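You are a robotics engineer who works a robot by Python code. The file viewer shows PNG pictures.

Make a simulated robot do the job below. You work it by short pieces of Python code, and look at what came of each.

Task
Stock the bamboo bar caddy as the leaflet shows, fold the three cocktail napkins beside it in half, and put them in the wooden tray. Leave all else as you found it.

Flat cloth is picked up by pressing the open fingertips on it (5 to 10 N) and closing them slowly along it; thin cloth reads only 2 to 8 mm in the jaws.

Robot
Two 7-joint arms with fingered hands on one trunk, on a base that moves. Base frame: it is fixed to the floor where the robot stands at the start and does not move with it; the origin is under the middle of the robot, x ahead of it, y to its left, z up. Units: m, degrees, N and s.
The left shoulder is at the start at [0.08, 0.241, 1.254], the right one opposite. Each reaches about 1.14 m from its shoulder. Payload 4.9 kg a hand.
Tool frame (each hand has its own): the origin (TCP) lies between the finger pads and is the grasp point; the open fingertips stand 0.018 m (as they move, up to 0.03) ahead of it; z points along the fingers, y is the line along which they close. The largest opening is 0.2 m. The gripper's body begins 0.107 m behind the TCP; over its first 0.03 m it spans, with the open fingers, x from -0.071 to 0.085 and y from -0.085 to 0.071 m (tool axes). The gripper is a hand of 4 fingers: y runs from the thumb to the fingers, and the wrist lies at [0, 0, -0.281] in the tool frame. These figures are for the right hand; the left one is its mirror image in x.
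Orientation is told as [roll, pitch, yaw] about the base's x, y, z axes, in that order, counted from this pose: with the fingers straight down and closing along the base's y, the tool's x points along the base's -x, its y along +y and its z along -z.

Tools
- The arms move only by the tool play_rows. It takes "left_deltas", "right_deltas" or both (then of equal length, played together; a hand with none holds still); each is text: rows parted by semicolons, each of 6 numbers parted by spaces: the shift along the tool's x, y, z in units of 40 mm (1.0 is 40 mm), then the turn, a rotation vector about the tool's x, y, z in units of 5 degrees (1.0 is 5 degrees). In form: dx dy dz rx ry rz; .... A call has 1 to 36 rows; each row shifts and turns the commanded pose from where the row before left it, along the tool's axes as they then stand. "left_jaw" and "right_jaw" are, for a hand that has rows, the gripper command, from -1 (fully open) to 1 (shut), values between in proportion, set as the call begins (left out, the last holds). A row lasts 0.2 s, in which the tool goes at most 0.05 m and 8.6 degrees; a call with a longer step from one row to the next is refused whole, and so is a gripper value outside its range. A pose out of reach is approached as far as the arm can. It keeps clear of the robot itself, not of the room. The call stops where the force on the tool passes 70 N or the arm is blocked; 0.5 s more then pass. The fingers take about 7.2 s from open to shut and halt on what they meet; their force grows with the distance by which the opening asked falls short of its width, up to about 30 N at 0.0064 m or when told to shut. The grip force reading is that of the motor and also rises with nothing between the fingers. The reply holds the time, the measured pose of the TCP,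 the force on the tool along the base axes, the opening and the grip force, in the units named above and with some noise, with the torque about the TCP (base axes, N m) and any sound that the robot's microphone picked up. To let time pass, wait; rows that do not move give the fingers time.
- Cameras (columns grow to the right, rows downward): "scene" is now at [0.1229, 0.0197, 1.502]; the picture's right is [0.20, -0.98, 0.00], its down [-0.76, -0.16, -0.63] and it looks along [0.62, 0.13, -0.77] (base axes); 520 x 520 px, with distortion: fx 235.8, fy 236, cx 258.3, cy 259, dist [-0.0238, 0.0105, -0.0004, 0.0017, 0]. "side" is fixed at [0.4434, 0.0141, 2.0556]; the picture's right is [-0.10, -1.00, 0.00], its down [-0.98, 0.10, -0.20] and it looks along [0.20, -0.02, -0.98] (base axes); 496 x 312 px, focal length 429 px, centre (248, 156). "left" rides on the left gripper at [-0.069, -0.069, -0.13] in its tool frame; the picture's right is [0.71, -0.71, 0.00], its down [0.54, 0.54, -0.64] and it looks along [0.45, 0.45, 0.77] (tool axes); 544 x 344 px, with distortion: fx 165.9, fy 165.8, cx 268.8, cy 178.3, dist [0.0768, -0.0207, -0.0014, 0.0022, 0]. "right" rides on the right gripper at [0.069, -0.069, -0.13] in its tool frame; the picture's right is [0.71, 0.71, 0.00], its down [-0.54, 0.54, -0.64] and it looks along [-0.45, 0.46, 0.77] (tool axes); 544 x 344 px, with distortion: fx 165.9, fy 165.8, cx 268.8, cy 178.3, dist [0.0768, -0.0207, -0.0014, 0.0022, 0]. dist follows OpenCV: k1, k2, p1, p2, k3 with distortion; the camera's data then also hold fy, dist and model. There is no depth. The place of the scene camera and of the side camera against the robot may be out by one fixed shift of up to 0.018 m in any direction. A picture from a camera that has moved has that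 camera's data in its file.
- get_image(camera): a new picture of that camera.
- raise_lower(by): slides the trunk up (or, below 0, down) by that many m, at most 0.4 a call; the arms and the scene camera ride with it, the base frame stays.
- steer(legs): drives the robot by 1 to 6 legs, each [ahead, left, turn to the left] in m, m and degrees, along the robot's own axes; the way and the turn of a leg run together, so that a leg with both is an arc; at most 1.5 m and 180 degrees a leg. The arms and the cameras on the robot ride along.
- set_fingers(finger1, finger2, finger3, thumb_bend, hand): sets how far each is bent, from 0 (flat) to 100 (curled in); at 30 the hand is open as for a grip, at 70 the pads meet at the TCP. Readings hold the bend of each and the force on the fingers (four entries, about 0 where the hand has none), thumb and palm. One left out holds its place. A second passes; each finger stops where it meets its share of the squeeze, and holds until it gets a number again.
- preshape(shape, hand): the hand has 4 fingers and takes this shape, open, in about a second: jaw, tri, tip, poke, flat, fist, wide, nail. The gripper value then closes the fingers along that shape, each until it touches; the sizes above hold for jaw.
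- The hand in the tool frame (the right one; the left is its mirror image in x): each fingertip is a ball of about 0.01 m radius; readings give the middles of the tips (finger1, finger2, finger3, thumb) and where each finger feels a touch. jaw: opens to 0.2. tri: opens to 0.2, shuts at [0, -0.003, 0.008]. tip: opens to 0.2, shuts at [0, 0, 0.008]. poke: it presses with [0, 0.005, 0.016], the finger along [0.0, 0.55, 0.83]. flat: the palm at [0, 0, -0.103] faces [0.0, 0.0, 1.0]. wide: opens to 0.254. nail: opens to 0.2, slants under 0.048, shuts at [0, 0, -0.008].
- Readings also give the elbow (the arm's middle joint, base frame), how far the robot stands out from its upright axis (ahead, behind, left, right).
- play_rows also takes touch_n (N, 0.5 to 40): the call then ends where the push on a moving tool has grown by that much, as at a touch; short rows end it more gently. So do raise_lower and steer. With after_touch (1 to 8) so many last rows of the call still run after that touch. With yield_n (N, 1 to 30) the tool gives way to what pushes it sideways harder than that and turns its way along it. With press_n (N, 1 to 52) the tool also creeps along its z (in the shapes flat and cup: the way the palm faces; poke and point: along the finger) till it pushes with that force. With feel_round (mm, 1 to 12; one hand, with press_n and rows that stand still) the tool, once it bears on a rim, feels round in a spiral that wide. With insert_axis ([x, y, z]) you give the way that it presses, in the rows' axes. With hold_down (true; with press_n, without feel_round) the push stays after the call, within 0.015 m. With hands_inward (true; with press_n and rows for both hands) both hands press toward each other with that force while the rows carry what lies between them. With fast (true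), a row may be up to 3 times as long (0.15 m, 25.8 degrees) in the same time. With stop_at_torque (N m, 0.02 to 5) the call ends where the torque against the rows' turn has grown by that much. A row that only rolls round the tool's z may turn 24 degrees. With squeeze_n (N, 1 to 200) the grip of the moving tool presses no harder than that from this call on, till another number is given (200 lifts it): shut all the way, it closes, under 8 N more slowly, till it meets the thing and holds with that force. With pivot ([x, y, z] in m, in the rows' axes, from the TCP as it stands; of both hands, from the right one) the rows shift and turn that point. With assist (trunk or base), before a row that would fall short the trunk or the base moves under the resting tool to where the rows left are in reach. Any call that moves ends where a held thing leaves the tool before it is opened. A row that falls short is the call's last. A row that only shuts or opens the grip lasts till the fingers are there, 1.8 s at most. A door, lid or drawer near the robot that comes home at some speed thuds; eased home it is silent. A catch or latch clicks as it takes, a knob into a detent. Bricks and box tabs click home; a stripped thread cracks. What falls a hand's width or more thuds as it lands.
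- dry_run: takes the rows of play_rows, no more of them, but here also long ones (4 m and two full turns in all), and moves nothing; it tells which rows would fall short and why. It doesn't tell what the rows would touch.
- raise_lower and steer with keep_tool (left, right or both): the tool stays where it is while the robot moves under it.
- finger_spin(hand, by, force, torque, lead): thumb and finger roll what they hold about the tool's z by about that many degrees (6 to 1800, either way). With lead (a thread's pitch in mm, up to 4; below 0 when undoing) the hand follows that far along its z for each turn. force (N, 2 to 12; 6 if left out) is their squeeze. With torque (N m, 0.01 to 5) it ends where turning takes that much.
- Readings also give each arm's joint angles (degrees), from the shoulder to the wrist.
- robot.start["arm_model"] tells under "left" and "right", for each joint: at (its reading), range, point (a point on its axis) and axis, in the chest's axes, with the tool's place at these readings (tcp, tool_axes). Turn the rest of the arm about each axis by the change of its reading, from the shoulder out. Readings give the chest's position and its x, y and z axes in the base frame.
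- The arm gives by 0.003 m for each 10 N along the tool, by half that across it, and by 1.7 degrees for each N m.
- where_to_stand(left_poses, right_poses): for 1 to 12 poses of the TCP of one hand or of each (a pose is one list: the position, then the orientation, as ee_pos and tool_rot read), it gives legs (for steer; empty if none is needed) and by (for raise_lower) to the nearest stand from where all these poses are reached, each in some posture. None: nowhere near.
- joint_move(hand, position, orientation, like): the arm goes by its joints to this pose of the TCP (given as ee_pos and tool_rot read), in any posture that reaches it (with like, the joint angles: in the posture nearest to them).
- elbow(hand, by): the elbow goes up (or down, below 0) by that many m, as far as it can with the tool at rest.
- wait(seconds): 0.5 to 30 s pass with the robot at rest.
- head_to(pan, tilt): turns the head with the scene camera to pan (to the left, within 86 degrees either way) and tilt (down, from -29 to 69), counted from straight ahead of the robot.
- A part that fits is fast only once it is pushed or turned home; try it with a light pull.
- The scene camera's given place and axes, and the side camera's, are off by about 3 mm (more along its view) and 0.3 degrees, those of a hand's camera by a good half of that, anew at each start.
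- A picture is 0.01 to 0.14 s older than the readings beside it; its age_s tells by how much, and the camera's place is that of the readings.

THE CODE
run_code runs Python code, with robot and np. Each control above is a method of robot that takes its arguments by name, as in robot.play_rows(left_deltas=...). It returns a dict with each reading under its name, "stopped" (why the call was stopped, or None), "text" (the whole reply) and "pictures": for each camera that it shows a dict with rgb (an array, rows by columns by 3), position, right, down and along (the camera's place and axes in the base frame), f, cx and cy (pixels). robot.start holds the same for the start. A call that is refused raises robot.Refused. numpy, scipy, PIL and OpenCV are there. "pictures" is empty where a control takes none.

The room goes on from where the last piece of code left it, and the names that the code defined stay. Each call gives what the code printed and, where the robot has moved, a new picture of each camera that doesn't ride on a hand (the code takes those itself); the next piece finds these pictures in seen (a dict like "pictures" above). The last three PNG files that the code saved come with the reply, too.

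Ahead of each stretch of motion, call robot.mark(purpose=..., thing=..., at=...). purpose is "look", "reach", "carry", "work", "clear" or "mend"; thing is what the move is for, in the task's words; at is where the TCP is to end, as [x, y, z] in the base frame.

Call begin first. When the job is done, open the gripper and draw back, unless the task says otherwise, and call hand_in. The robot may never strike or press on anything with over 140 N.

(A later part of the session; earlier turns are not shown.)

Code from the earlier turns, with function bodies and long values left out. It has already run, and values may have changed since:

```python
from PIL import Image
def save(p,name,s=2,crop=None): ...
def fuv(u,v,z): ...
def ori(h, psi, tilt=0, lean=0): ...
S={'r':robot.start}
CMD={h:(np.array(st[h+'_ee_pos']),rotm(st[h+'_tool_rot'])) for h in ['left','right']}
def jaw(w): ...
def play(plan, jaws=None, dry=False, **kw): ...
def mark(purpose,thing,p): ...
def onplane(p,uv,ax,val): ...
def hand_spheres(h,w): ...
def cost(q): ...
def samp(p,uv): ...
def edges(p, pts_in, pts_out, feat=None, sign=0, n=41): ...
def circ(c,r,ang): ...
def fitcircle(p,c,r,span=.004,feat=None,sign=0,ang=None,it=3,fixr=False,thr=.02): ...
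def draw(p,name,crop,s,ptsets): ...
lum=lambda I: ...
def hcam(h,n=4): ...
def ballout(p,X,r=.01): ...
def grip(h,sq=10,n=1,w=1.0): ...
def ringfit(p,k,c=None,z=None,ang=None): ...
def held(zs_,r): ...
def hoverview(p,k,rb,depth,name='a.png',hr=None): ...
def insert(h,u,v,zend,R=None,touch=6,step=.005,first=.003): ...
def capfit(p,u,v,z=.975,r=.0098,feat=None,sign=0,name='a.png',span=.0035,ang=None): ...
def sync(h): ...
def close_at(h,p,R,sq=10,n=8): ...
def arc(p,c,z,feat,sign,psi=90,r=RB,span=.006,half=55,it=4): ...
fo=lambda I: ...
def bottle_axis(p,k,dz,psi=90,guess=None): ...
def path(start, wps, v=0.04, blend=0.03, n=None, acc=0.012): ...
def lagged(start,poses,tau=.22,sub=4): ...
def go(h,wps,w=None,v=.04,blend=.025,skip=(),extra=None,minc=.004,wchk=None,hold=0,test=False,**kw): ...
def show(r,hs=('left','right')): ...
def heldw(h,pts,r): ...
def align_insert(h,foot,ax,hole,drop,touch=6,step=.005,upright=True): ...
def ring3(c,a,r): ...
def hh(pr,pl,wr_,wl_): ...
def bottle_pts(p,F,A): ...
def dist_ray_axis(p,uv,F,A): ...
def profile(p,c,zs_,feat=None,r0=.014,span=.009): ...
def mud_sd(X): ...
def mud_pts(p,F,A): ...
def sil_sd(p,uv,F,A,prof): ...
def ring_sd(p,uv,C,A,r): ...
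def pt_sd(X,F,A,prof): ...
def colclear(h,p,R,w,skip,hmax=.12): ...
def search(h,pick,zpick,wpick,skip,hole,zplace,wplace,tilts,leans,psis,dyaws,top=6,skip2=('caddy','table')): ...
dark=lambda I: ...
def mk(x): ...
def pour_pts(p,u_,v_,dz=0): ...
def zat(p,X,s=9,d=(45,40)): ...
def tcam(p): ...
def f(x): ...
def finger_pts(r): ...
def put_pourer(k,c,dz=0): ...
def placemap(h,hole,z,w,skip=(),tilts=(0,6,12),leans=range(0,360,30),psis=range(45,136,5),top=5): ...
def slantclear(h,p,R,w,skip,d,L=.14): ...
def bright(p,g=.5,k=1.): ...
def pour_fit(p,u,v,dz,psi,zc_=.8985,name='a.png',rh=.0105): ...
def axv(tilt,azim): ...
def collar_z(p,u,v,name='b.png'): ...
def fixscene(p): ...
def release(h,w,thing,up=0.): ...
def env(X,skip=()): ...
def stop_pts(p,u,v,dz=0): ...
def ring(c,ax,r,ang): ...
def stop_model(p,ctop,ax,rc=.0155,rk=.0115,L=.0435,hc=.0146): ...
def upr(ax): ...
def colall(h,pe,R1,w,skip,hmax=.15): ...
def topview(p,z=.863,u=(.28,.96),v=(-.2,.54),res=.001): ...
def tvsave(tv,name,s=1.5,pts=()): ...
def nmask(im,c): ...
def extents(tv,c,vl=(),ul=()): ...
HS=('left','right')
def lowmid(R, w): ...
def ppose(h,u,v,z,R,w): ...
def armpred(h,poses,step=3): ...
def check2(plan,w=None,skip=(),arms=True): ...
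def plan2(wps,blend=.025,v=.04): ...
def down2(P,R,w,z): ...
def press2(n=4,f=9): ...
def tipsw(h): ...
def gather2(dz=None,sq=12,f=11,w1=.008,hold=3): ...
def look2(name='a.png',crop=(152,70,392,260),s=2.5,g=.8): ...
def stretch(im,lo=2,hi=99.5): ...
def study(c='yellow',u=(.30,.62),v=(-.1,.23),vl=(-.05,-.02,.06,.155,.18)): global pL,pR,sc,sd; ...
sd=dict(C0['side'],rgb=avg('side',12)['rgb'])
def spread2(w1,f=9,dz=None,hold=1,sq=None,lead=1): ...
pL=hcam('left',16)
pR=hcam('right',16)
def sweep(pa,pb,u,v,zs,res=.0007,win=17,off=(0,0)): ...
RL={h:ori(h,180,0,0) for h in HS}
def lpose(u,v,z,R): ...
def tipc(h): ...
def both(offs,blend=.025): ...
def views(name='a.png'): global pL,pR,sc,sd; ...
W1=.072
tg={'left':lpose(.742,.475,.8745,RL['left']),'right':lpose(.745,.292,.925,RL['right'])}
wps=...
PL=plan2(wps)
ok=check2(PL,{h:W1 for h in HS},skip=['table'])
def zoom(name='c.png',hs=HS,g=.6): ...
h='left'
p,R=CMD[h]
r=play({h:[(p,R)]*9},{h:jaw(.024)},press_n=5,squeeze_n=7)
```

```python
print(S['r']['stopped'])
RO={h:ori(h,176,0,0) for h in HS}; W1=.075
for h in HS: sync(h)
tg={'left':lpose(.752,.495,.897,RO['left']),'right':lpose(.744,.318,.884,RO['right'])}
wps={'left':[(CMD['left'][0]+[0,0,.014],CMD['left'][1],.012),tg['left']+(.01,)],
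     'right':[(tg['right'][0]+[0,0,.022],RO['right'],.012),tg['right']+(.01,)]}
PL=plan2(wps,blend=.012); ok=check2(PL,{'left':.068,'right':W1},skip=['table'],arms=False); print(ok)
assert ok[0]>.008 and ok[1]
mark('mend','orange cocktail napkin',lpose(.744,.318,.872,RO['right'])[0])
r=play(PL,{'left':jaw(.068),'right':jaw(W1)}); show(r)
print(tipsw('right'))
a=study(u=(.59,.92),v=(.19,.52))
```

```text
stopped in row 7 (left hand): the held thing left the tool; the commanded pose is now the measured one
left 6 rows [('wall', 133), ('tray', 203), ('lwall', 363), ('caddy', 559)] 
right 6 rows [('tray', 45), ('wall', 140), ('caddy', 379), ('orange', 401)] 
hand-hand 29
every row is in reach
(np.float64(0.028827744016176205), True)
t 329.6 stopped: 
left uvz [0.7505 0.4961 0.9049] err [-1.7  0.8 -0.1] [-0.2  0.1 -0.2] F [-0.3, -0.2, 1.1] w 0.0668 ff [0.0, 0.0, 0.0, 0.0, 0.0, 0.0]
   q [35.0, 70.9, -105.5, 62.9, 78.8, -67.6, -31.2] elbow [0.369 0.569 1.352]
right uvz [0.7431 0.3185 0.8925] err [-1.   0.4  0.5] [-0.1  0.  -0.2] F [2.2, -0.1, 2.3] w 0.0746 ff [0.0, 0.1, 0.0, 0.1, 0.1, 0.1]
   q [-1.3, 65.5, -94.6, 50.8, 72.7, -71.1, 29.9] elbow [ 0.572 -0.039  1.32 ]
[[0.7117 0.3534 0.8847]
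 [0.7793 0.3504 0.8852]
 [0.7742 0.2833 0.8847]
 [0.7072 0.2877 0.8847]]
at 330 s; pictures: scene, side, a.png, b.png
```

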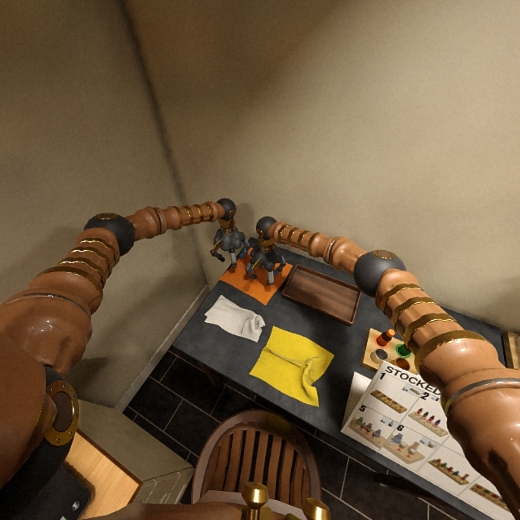

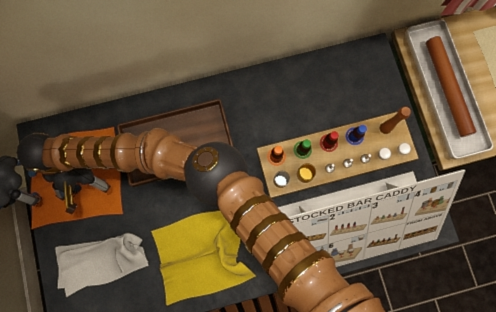

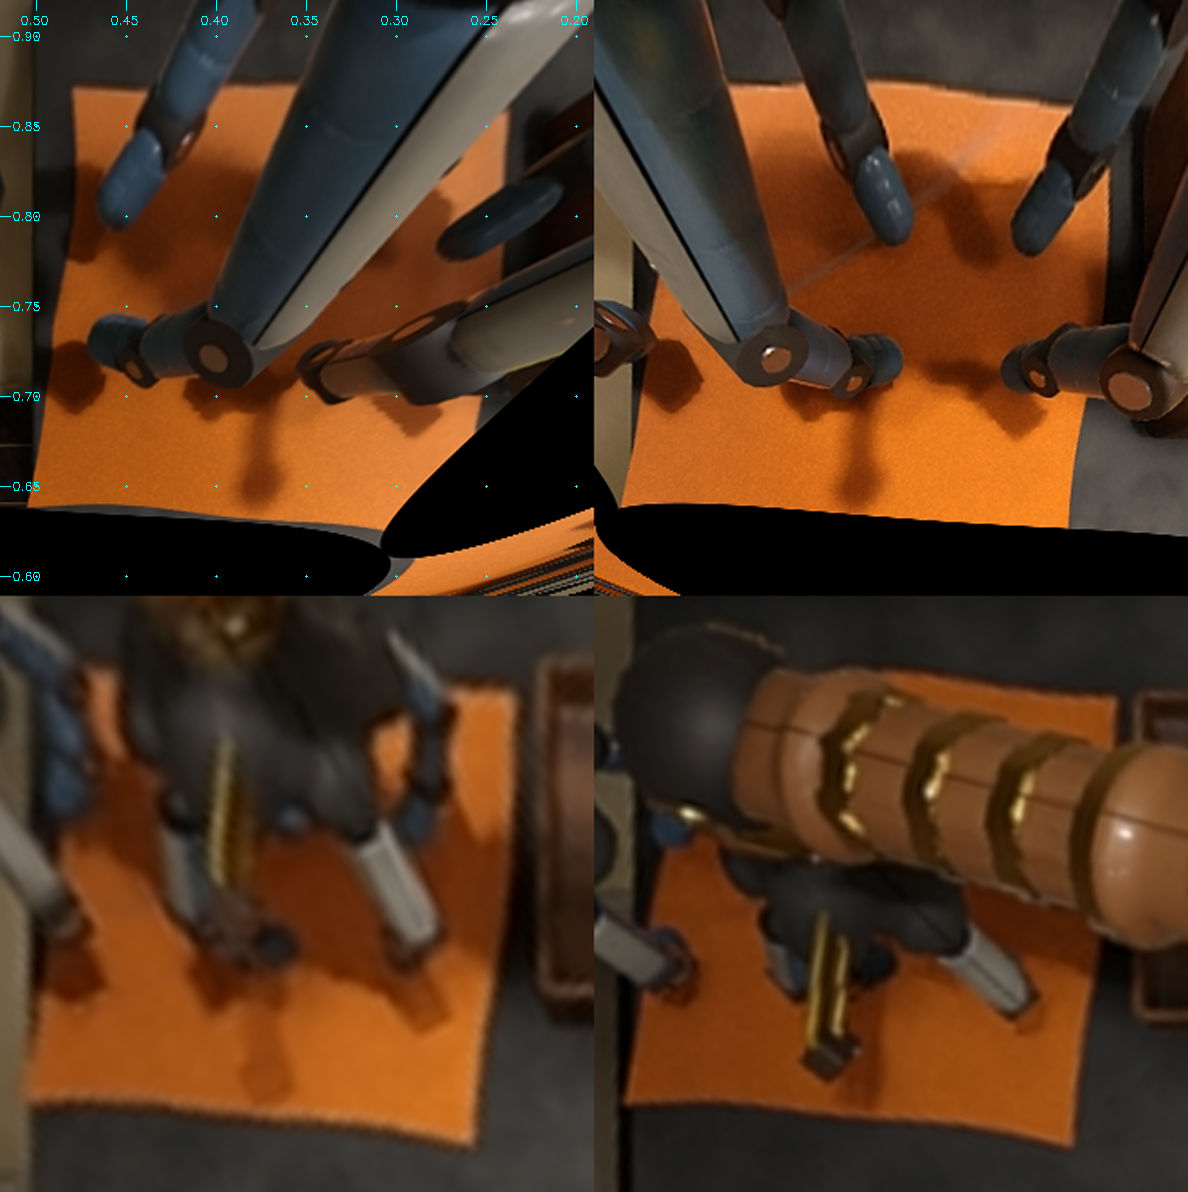

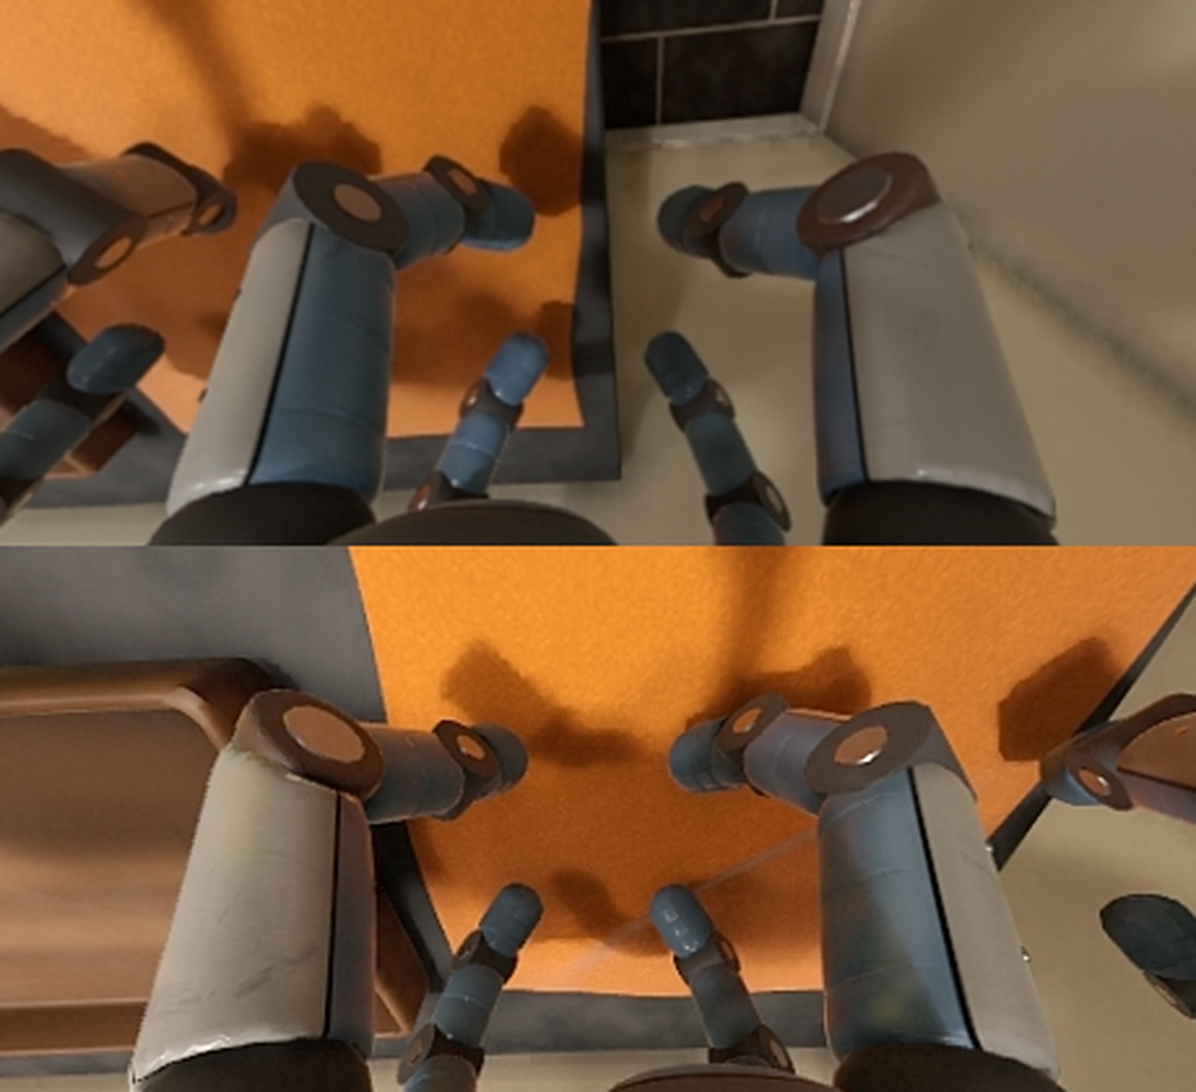

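```python
h='right'; sync(h); g=lpose(.747,.318,.8742,RO[h])
r=play({h:path(CMD[h],[g+(.008,)])}); sync(h); r=play({h:[CMD[h]]*4},press_n=10); show(r,[h]); print(tipsw(h))
sync(h); mark('work','orange cocktail napkin',CMD[h][0])
r=play({h:[CMD[h]]*14},{h:1.},press_n=10,squeeze_n=7); show(r,[h]); print(tipsw(h),r['right_grasp_force'])
a=study(u=(.59,.92),v=(.19,.52))
Image.fromarray(np.hstack([bright(pL,.7)['rgb'][100:220,60:200],bright(pR,.6)['rgb'][100:220,205:345]])).resize((1400,600),Image.BICUBIC).save('c.png')
```

```text
t 331.3 stopped: 
right uvz [0.7476 0.3179 0.8807] err [0. 0. 0.] [0. 0. 0.] F [-1.9, -1.7, 10.3] w 0.0752 ff [0.1, 0.1, 0.1, 0.1, 0.0, 0.1]
   q [-2.8, 64.6, -93.8, 47.1, 73.0, -70.1, 28.0] elbow [ 0.566 -0.03   1.315]
[[0.7165 0.353  0.873 ]
 [0.7841 0.3495 0.8734]
 [0.7785 0.2825 0.8728]
 [0.7116 0.2873 0.8729]]
t 336.4 stopped: 
right uvz [0.7462 0.3165 0.8773] err [0. 0. 0.] [0. 0. 0.] F [-4.6, -5.2, 10.4] w 0.0356 ff [0.1, 0.0, 0.0, 0.0, 0.1, 0.0]
   q [-3.5, 64.4, -93.3, 45.8, 73.1, -70.5, 27.3] elbow [ 0.563 -0.025  1.313]
[[0.729  0.3364 0.8737]
 [0.7526 0.3224 0.8742]
 [0.7626 0.2972 0.8743]
 [0.7315 0.3028 0.8731]] 7.0
at 336 s; pictures: scene, side, a.png, b.png, c.png
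```

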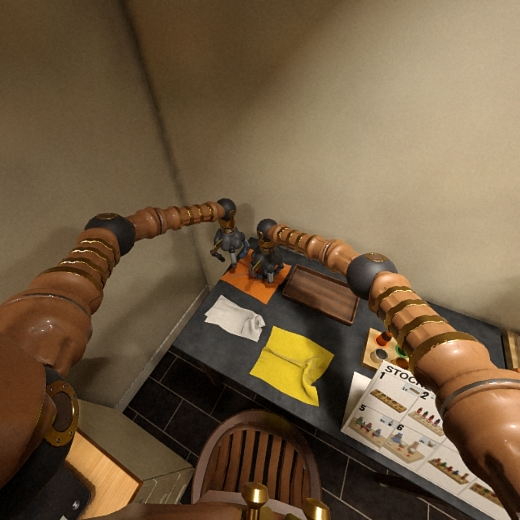

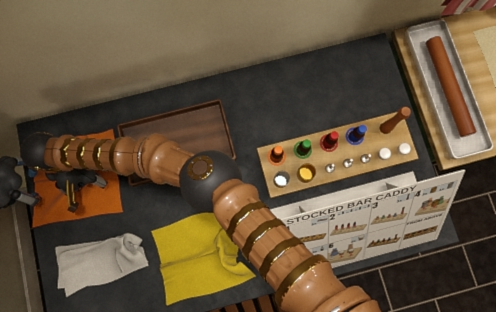

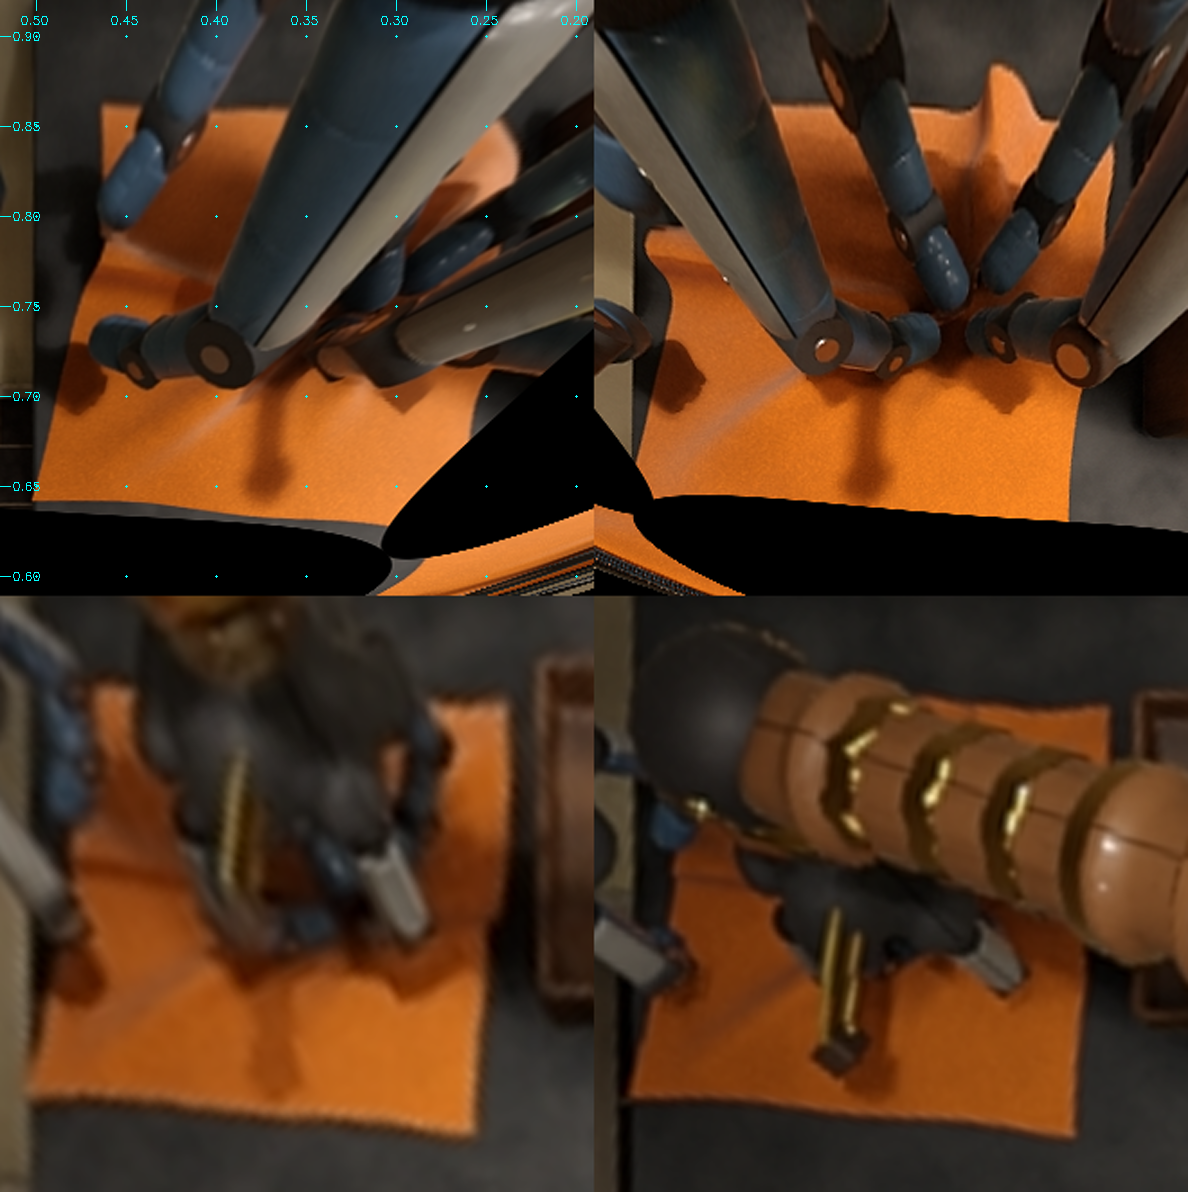

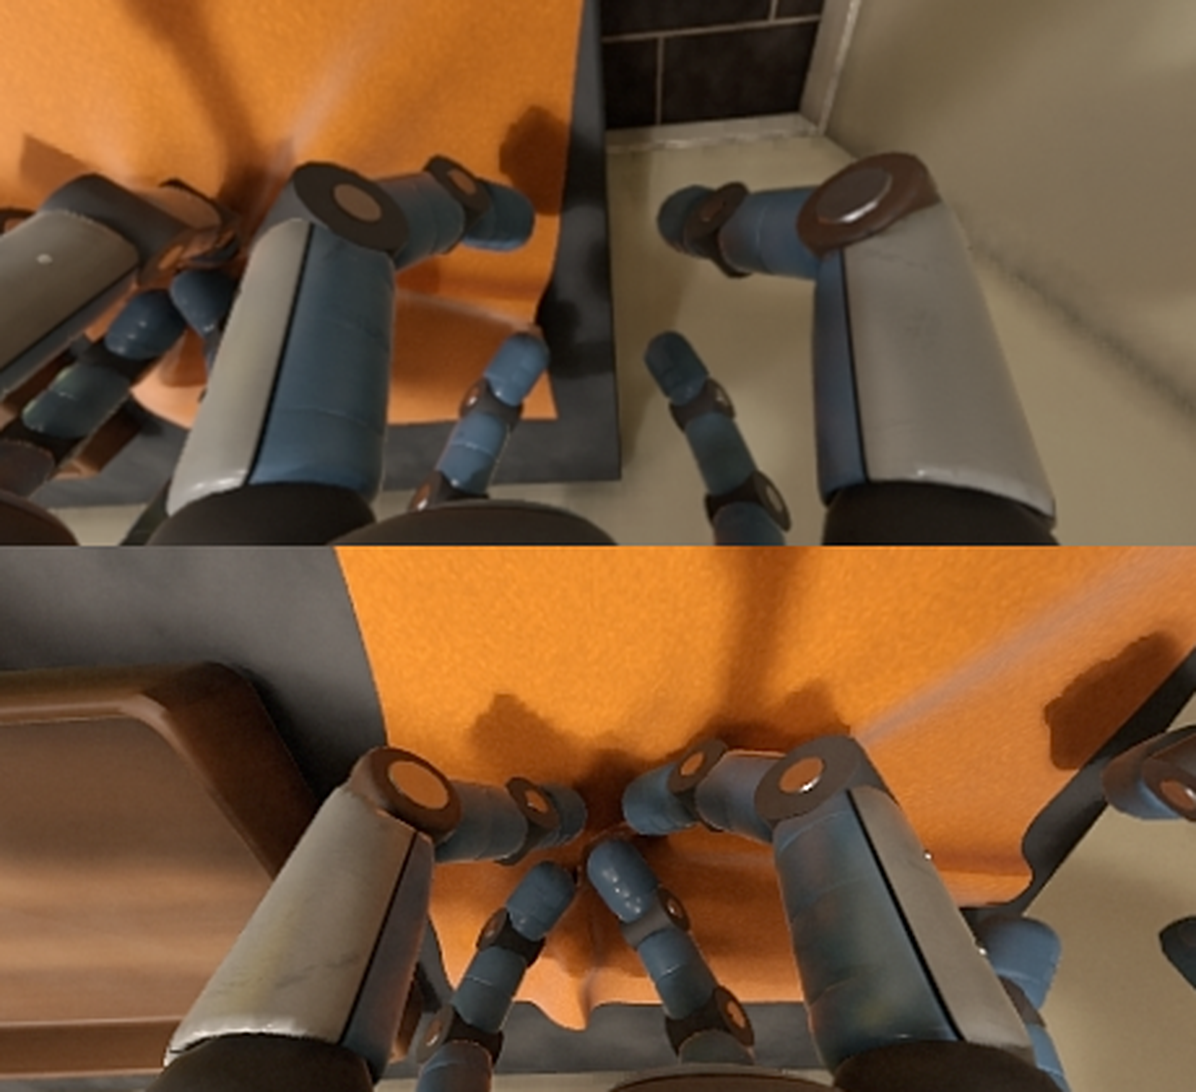

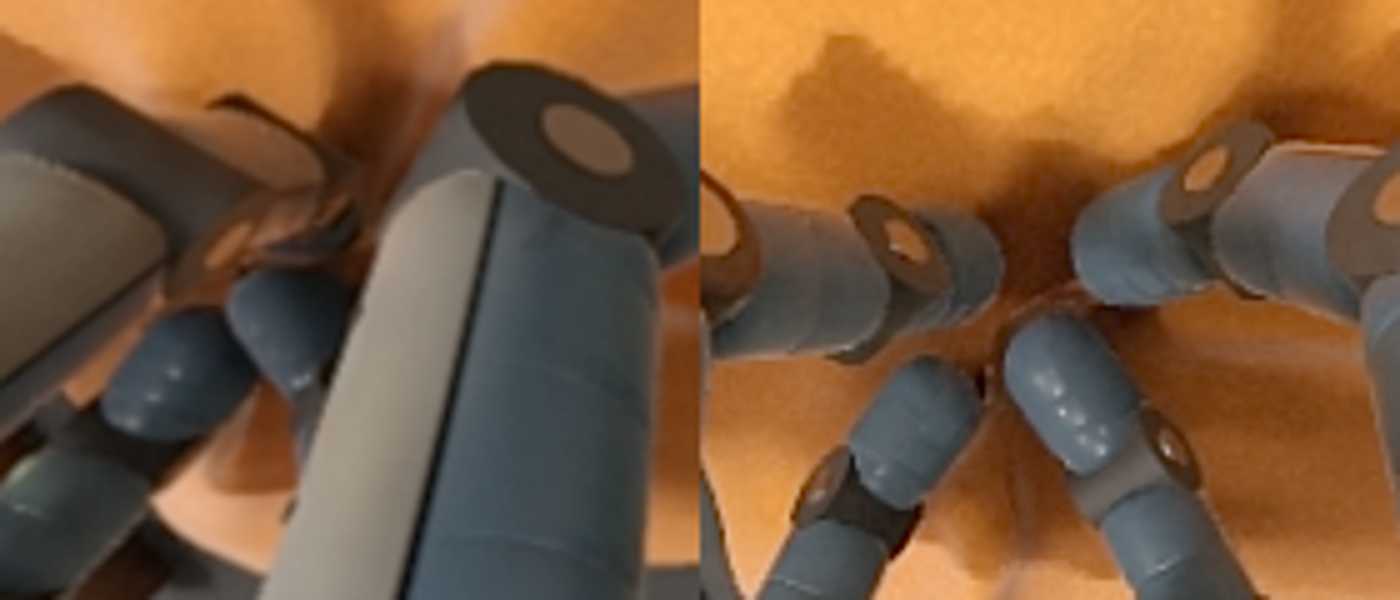

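```python
h='right'; sync(h)
r=play({h:[CMD[h]]*6},{h:1.},press_n=7,squeeze_n=10); show(r,[h]); print(tipsw(h),r['right_grasp_force'])
a=study(u=(.59,.92),v=(.19,.52))
Image.fromarray(np.hstack([bright(pL,.7)['rgb'][100:220,60:200],bright(pR,.6)['rgb'][100:220,205:345]])).resize((1400,600),Image.BICUBIC).save('c.png')
```

```text
t 338.1 stopped: 
right uvz [0.7472 0.317  0.8768] err [0. 0. 0.] [0. 0. 0.] F [-1.3, -4.1, 8.4] w 0.0268 ff [0.0, 0.0, 0.0, 0.1, 0.1, 0.0]
   q [-3.3, 64.3, -93.4, 46.1, 72.7, -70.3, 27.5] elbow [ 0.563 -0.026  1.313]
[[0.7341 0.3314 0.8738]
 [0.7505 0.321  0.8751]
 [0.7618 0.3015 0.8741]
 [0.7364 0.3077 0.8738]] 9.7
at 339 s; pictures: scene, side, a.png, b.png, c.png
```

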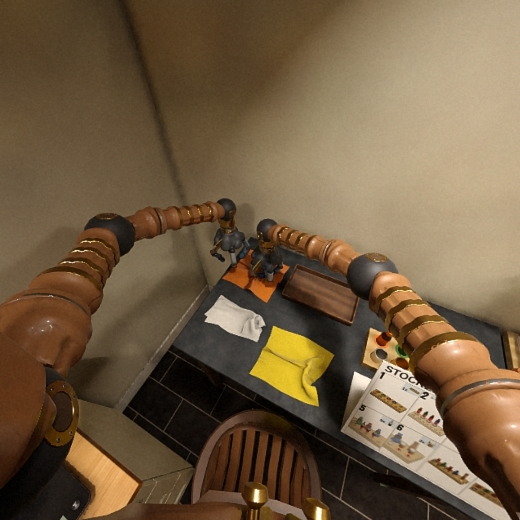

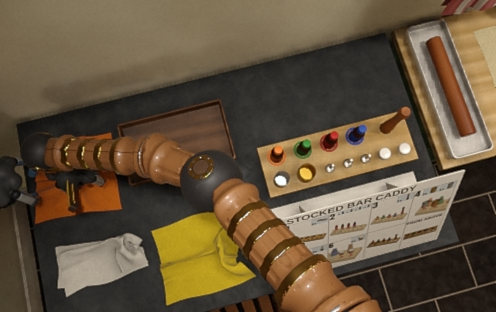

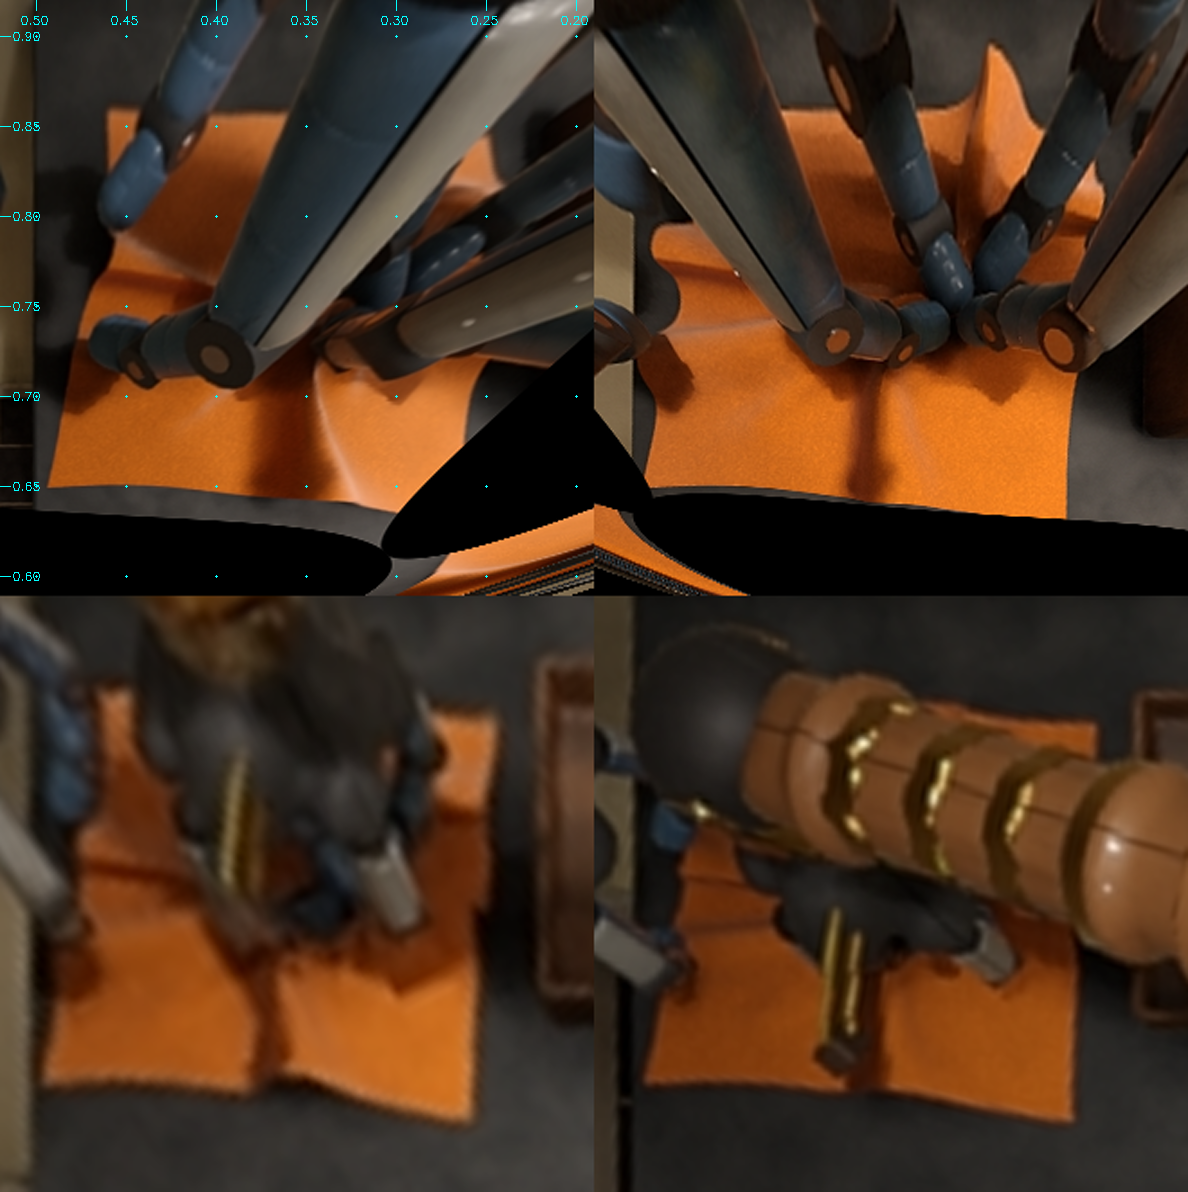

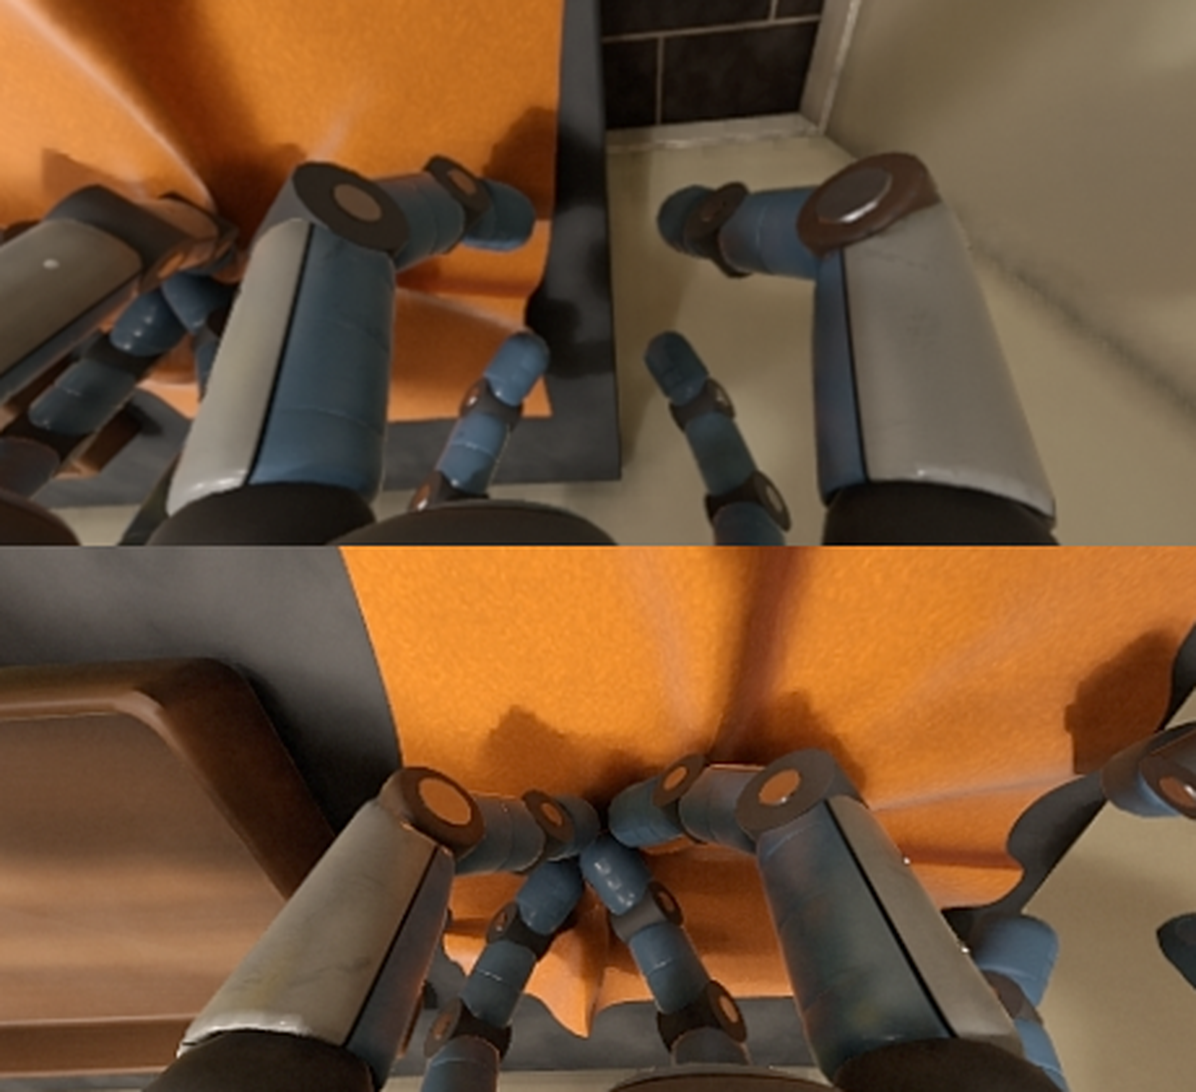

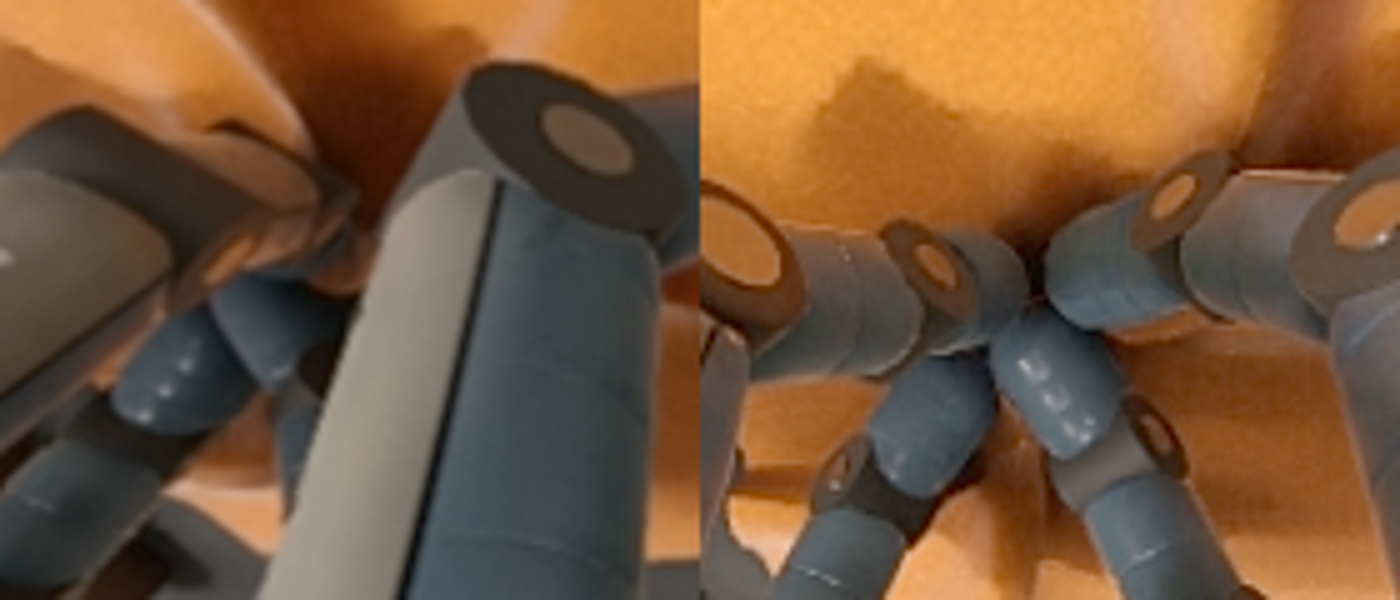

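```python
h='right'; sync(h); p,R=CMD[h]; RO13=ori('right',176,13,266)
g=lpose(.747,.318,.905,RO13)
PL=plan2({h:[(p+[0,0,.012],R,.005),g+(.012,)]},blend=.006); ok=check2(PL,skip=['table'],arms=True); assert ok[0]>.008 and ok[1]
r=play(PL); show(r,[h]); print(tipsw(h),r['right_grasp_force'])
a=study(u=(.59,.92),v=(.19,.52))
```

```text
right 9 rows [('tray', 51), ('wall', 139), ('caddy', 387), ('orange', 409)] (array([ 10.,  63., -93.,  64.,  70., -63.,  31.]), array([ 0.588, -0.114,  1.303]), [('tray', 49), ('card', 123), ('wall', 139)])
every row is in reach
t 341.0 stopped: 
right uvz [0.7466 0.3169 0.9106] err [-0.4  0.6 -2.2] [-0.1  0.1  0.2] F [0.8, -1.8, -0.6] w 0.02 ff [0.0, 0.0, 0.0, 0.0, 0.0, 0.1]
   q [10.5, 62.3, -92.4, 65.2, 68.3, -63.8, 31.5] elbow [ 0.585 -0.12   1.3  ]
[[0.7345 0.3315 0.9101]
 [0.7496 0.3201 0.9064]
 [0.7587 0.3035 0.9034]
 [0.7365 0.3101 0.9032]] 10.0
at 341 s; pictures: scene, side, a.png, b.png
```

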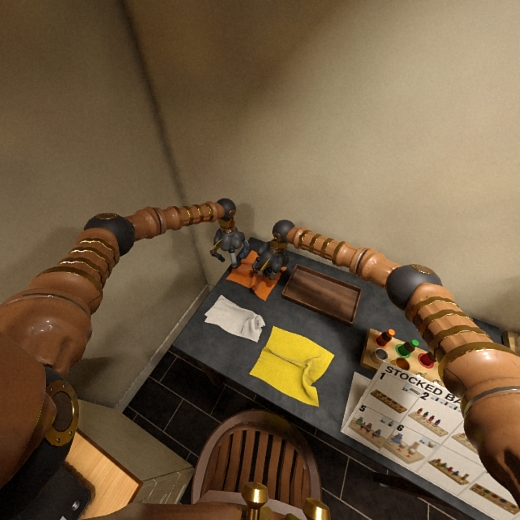

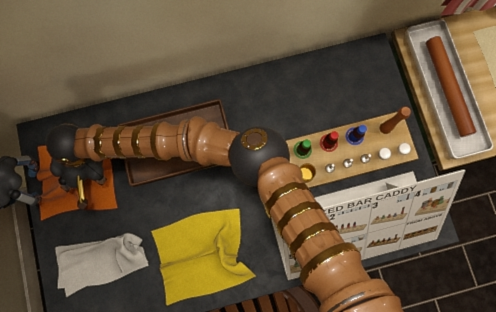

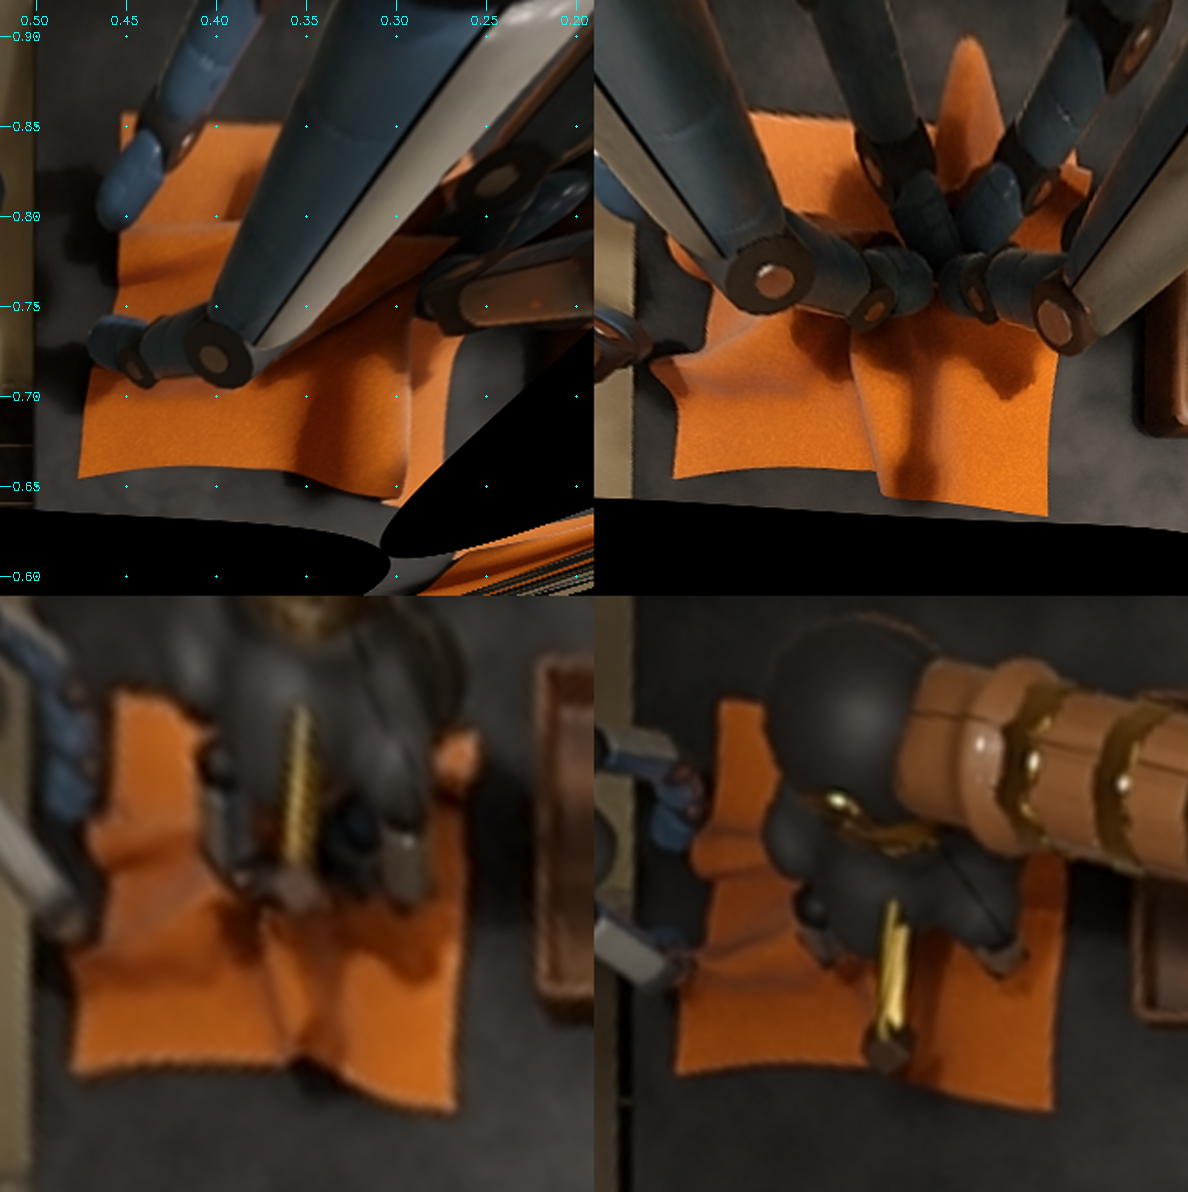

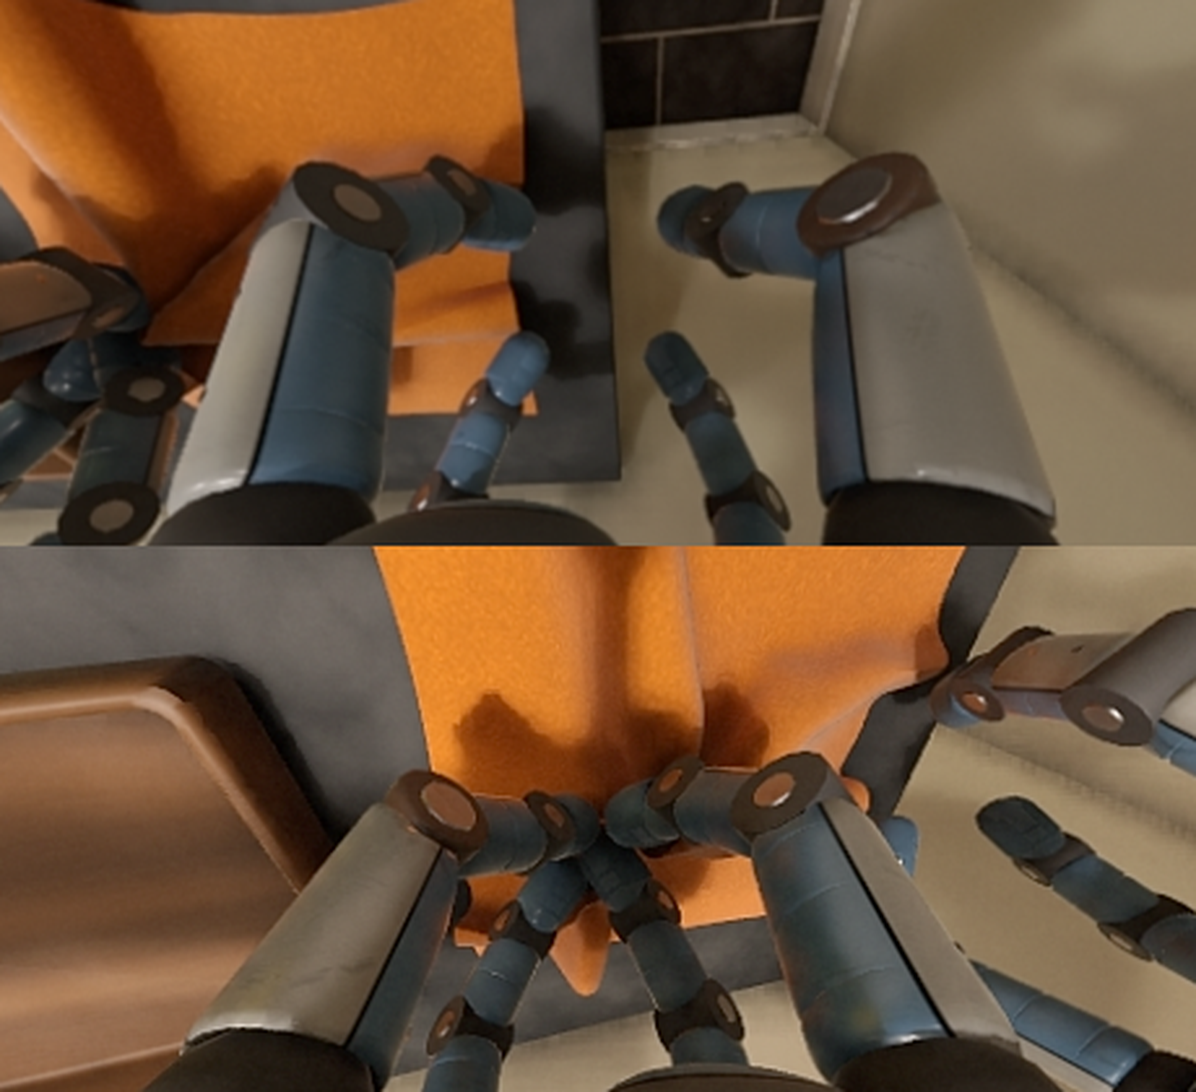

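```python
h='left'; sync(h); sync('right')
g=lpose(.753,.460,.8738,RO[h]); g_end=lpose(.752,.447,.871,RO[h])
print('hh',hh(CMD['right'],g,.02,.068),hh(CMD['right'],g_end,.02,.02))
PL=plan2({h:[(g[0]+[0,0,.022],g[1],.014),g+(.007,)]},blend=.008)
mark('reach','orange cocktail napkin',g[0])
r=play(PL); sync(h); r=play({h:[CMD[h]]*3},press_n=6); show(r,[h]); print(tipsw(h))
a=study(u=(.59,.92),v=(.19,.52))
```

```text
hh 0.03711814450916576 0.02653916264290635
t 343.8 stopped: 
left uvz [0.7532 0.4599 0.8795] err [0. 0. 0.] [0. 0. 0.] F [0.9, 2.1, 8.0] w 0.0676 ff [0.0, 0.0, 1.9, 0.1, 1.4, 0.0]
   q [32.1, 68.2, -104.8, 61.2, 76.7, -66.8, -29.7] elbow [0.378 0.547 1.333]
[[0.72   0.4313 0.8721]
 [0.7818 0.4265 0.8717]
 [0.7861 0.4888 0.8712]
 [0.7251 0.4927 0.8716]]
at 344 s; pictures: scene, side, a.png, b.png
```

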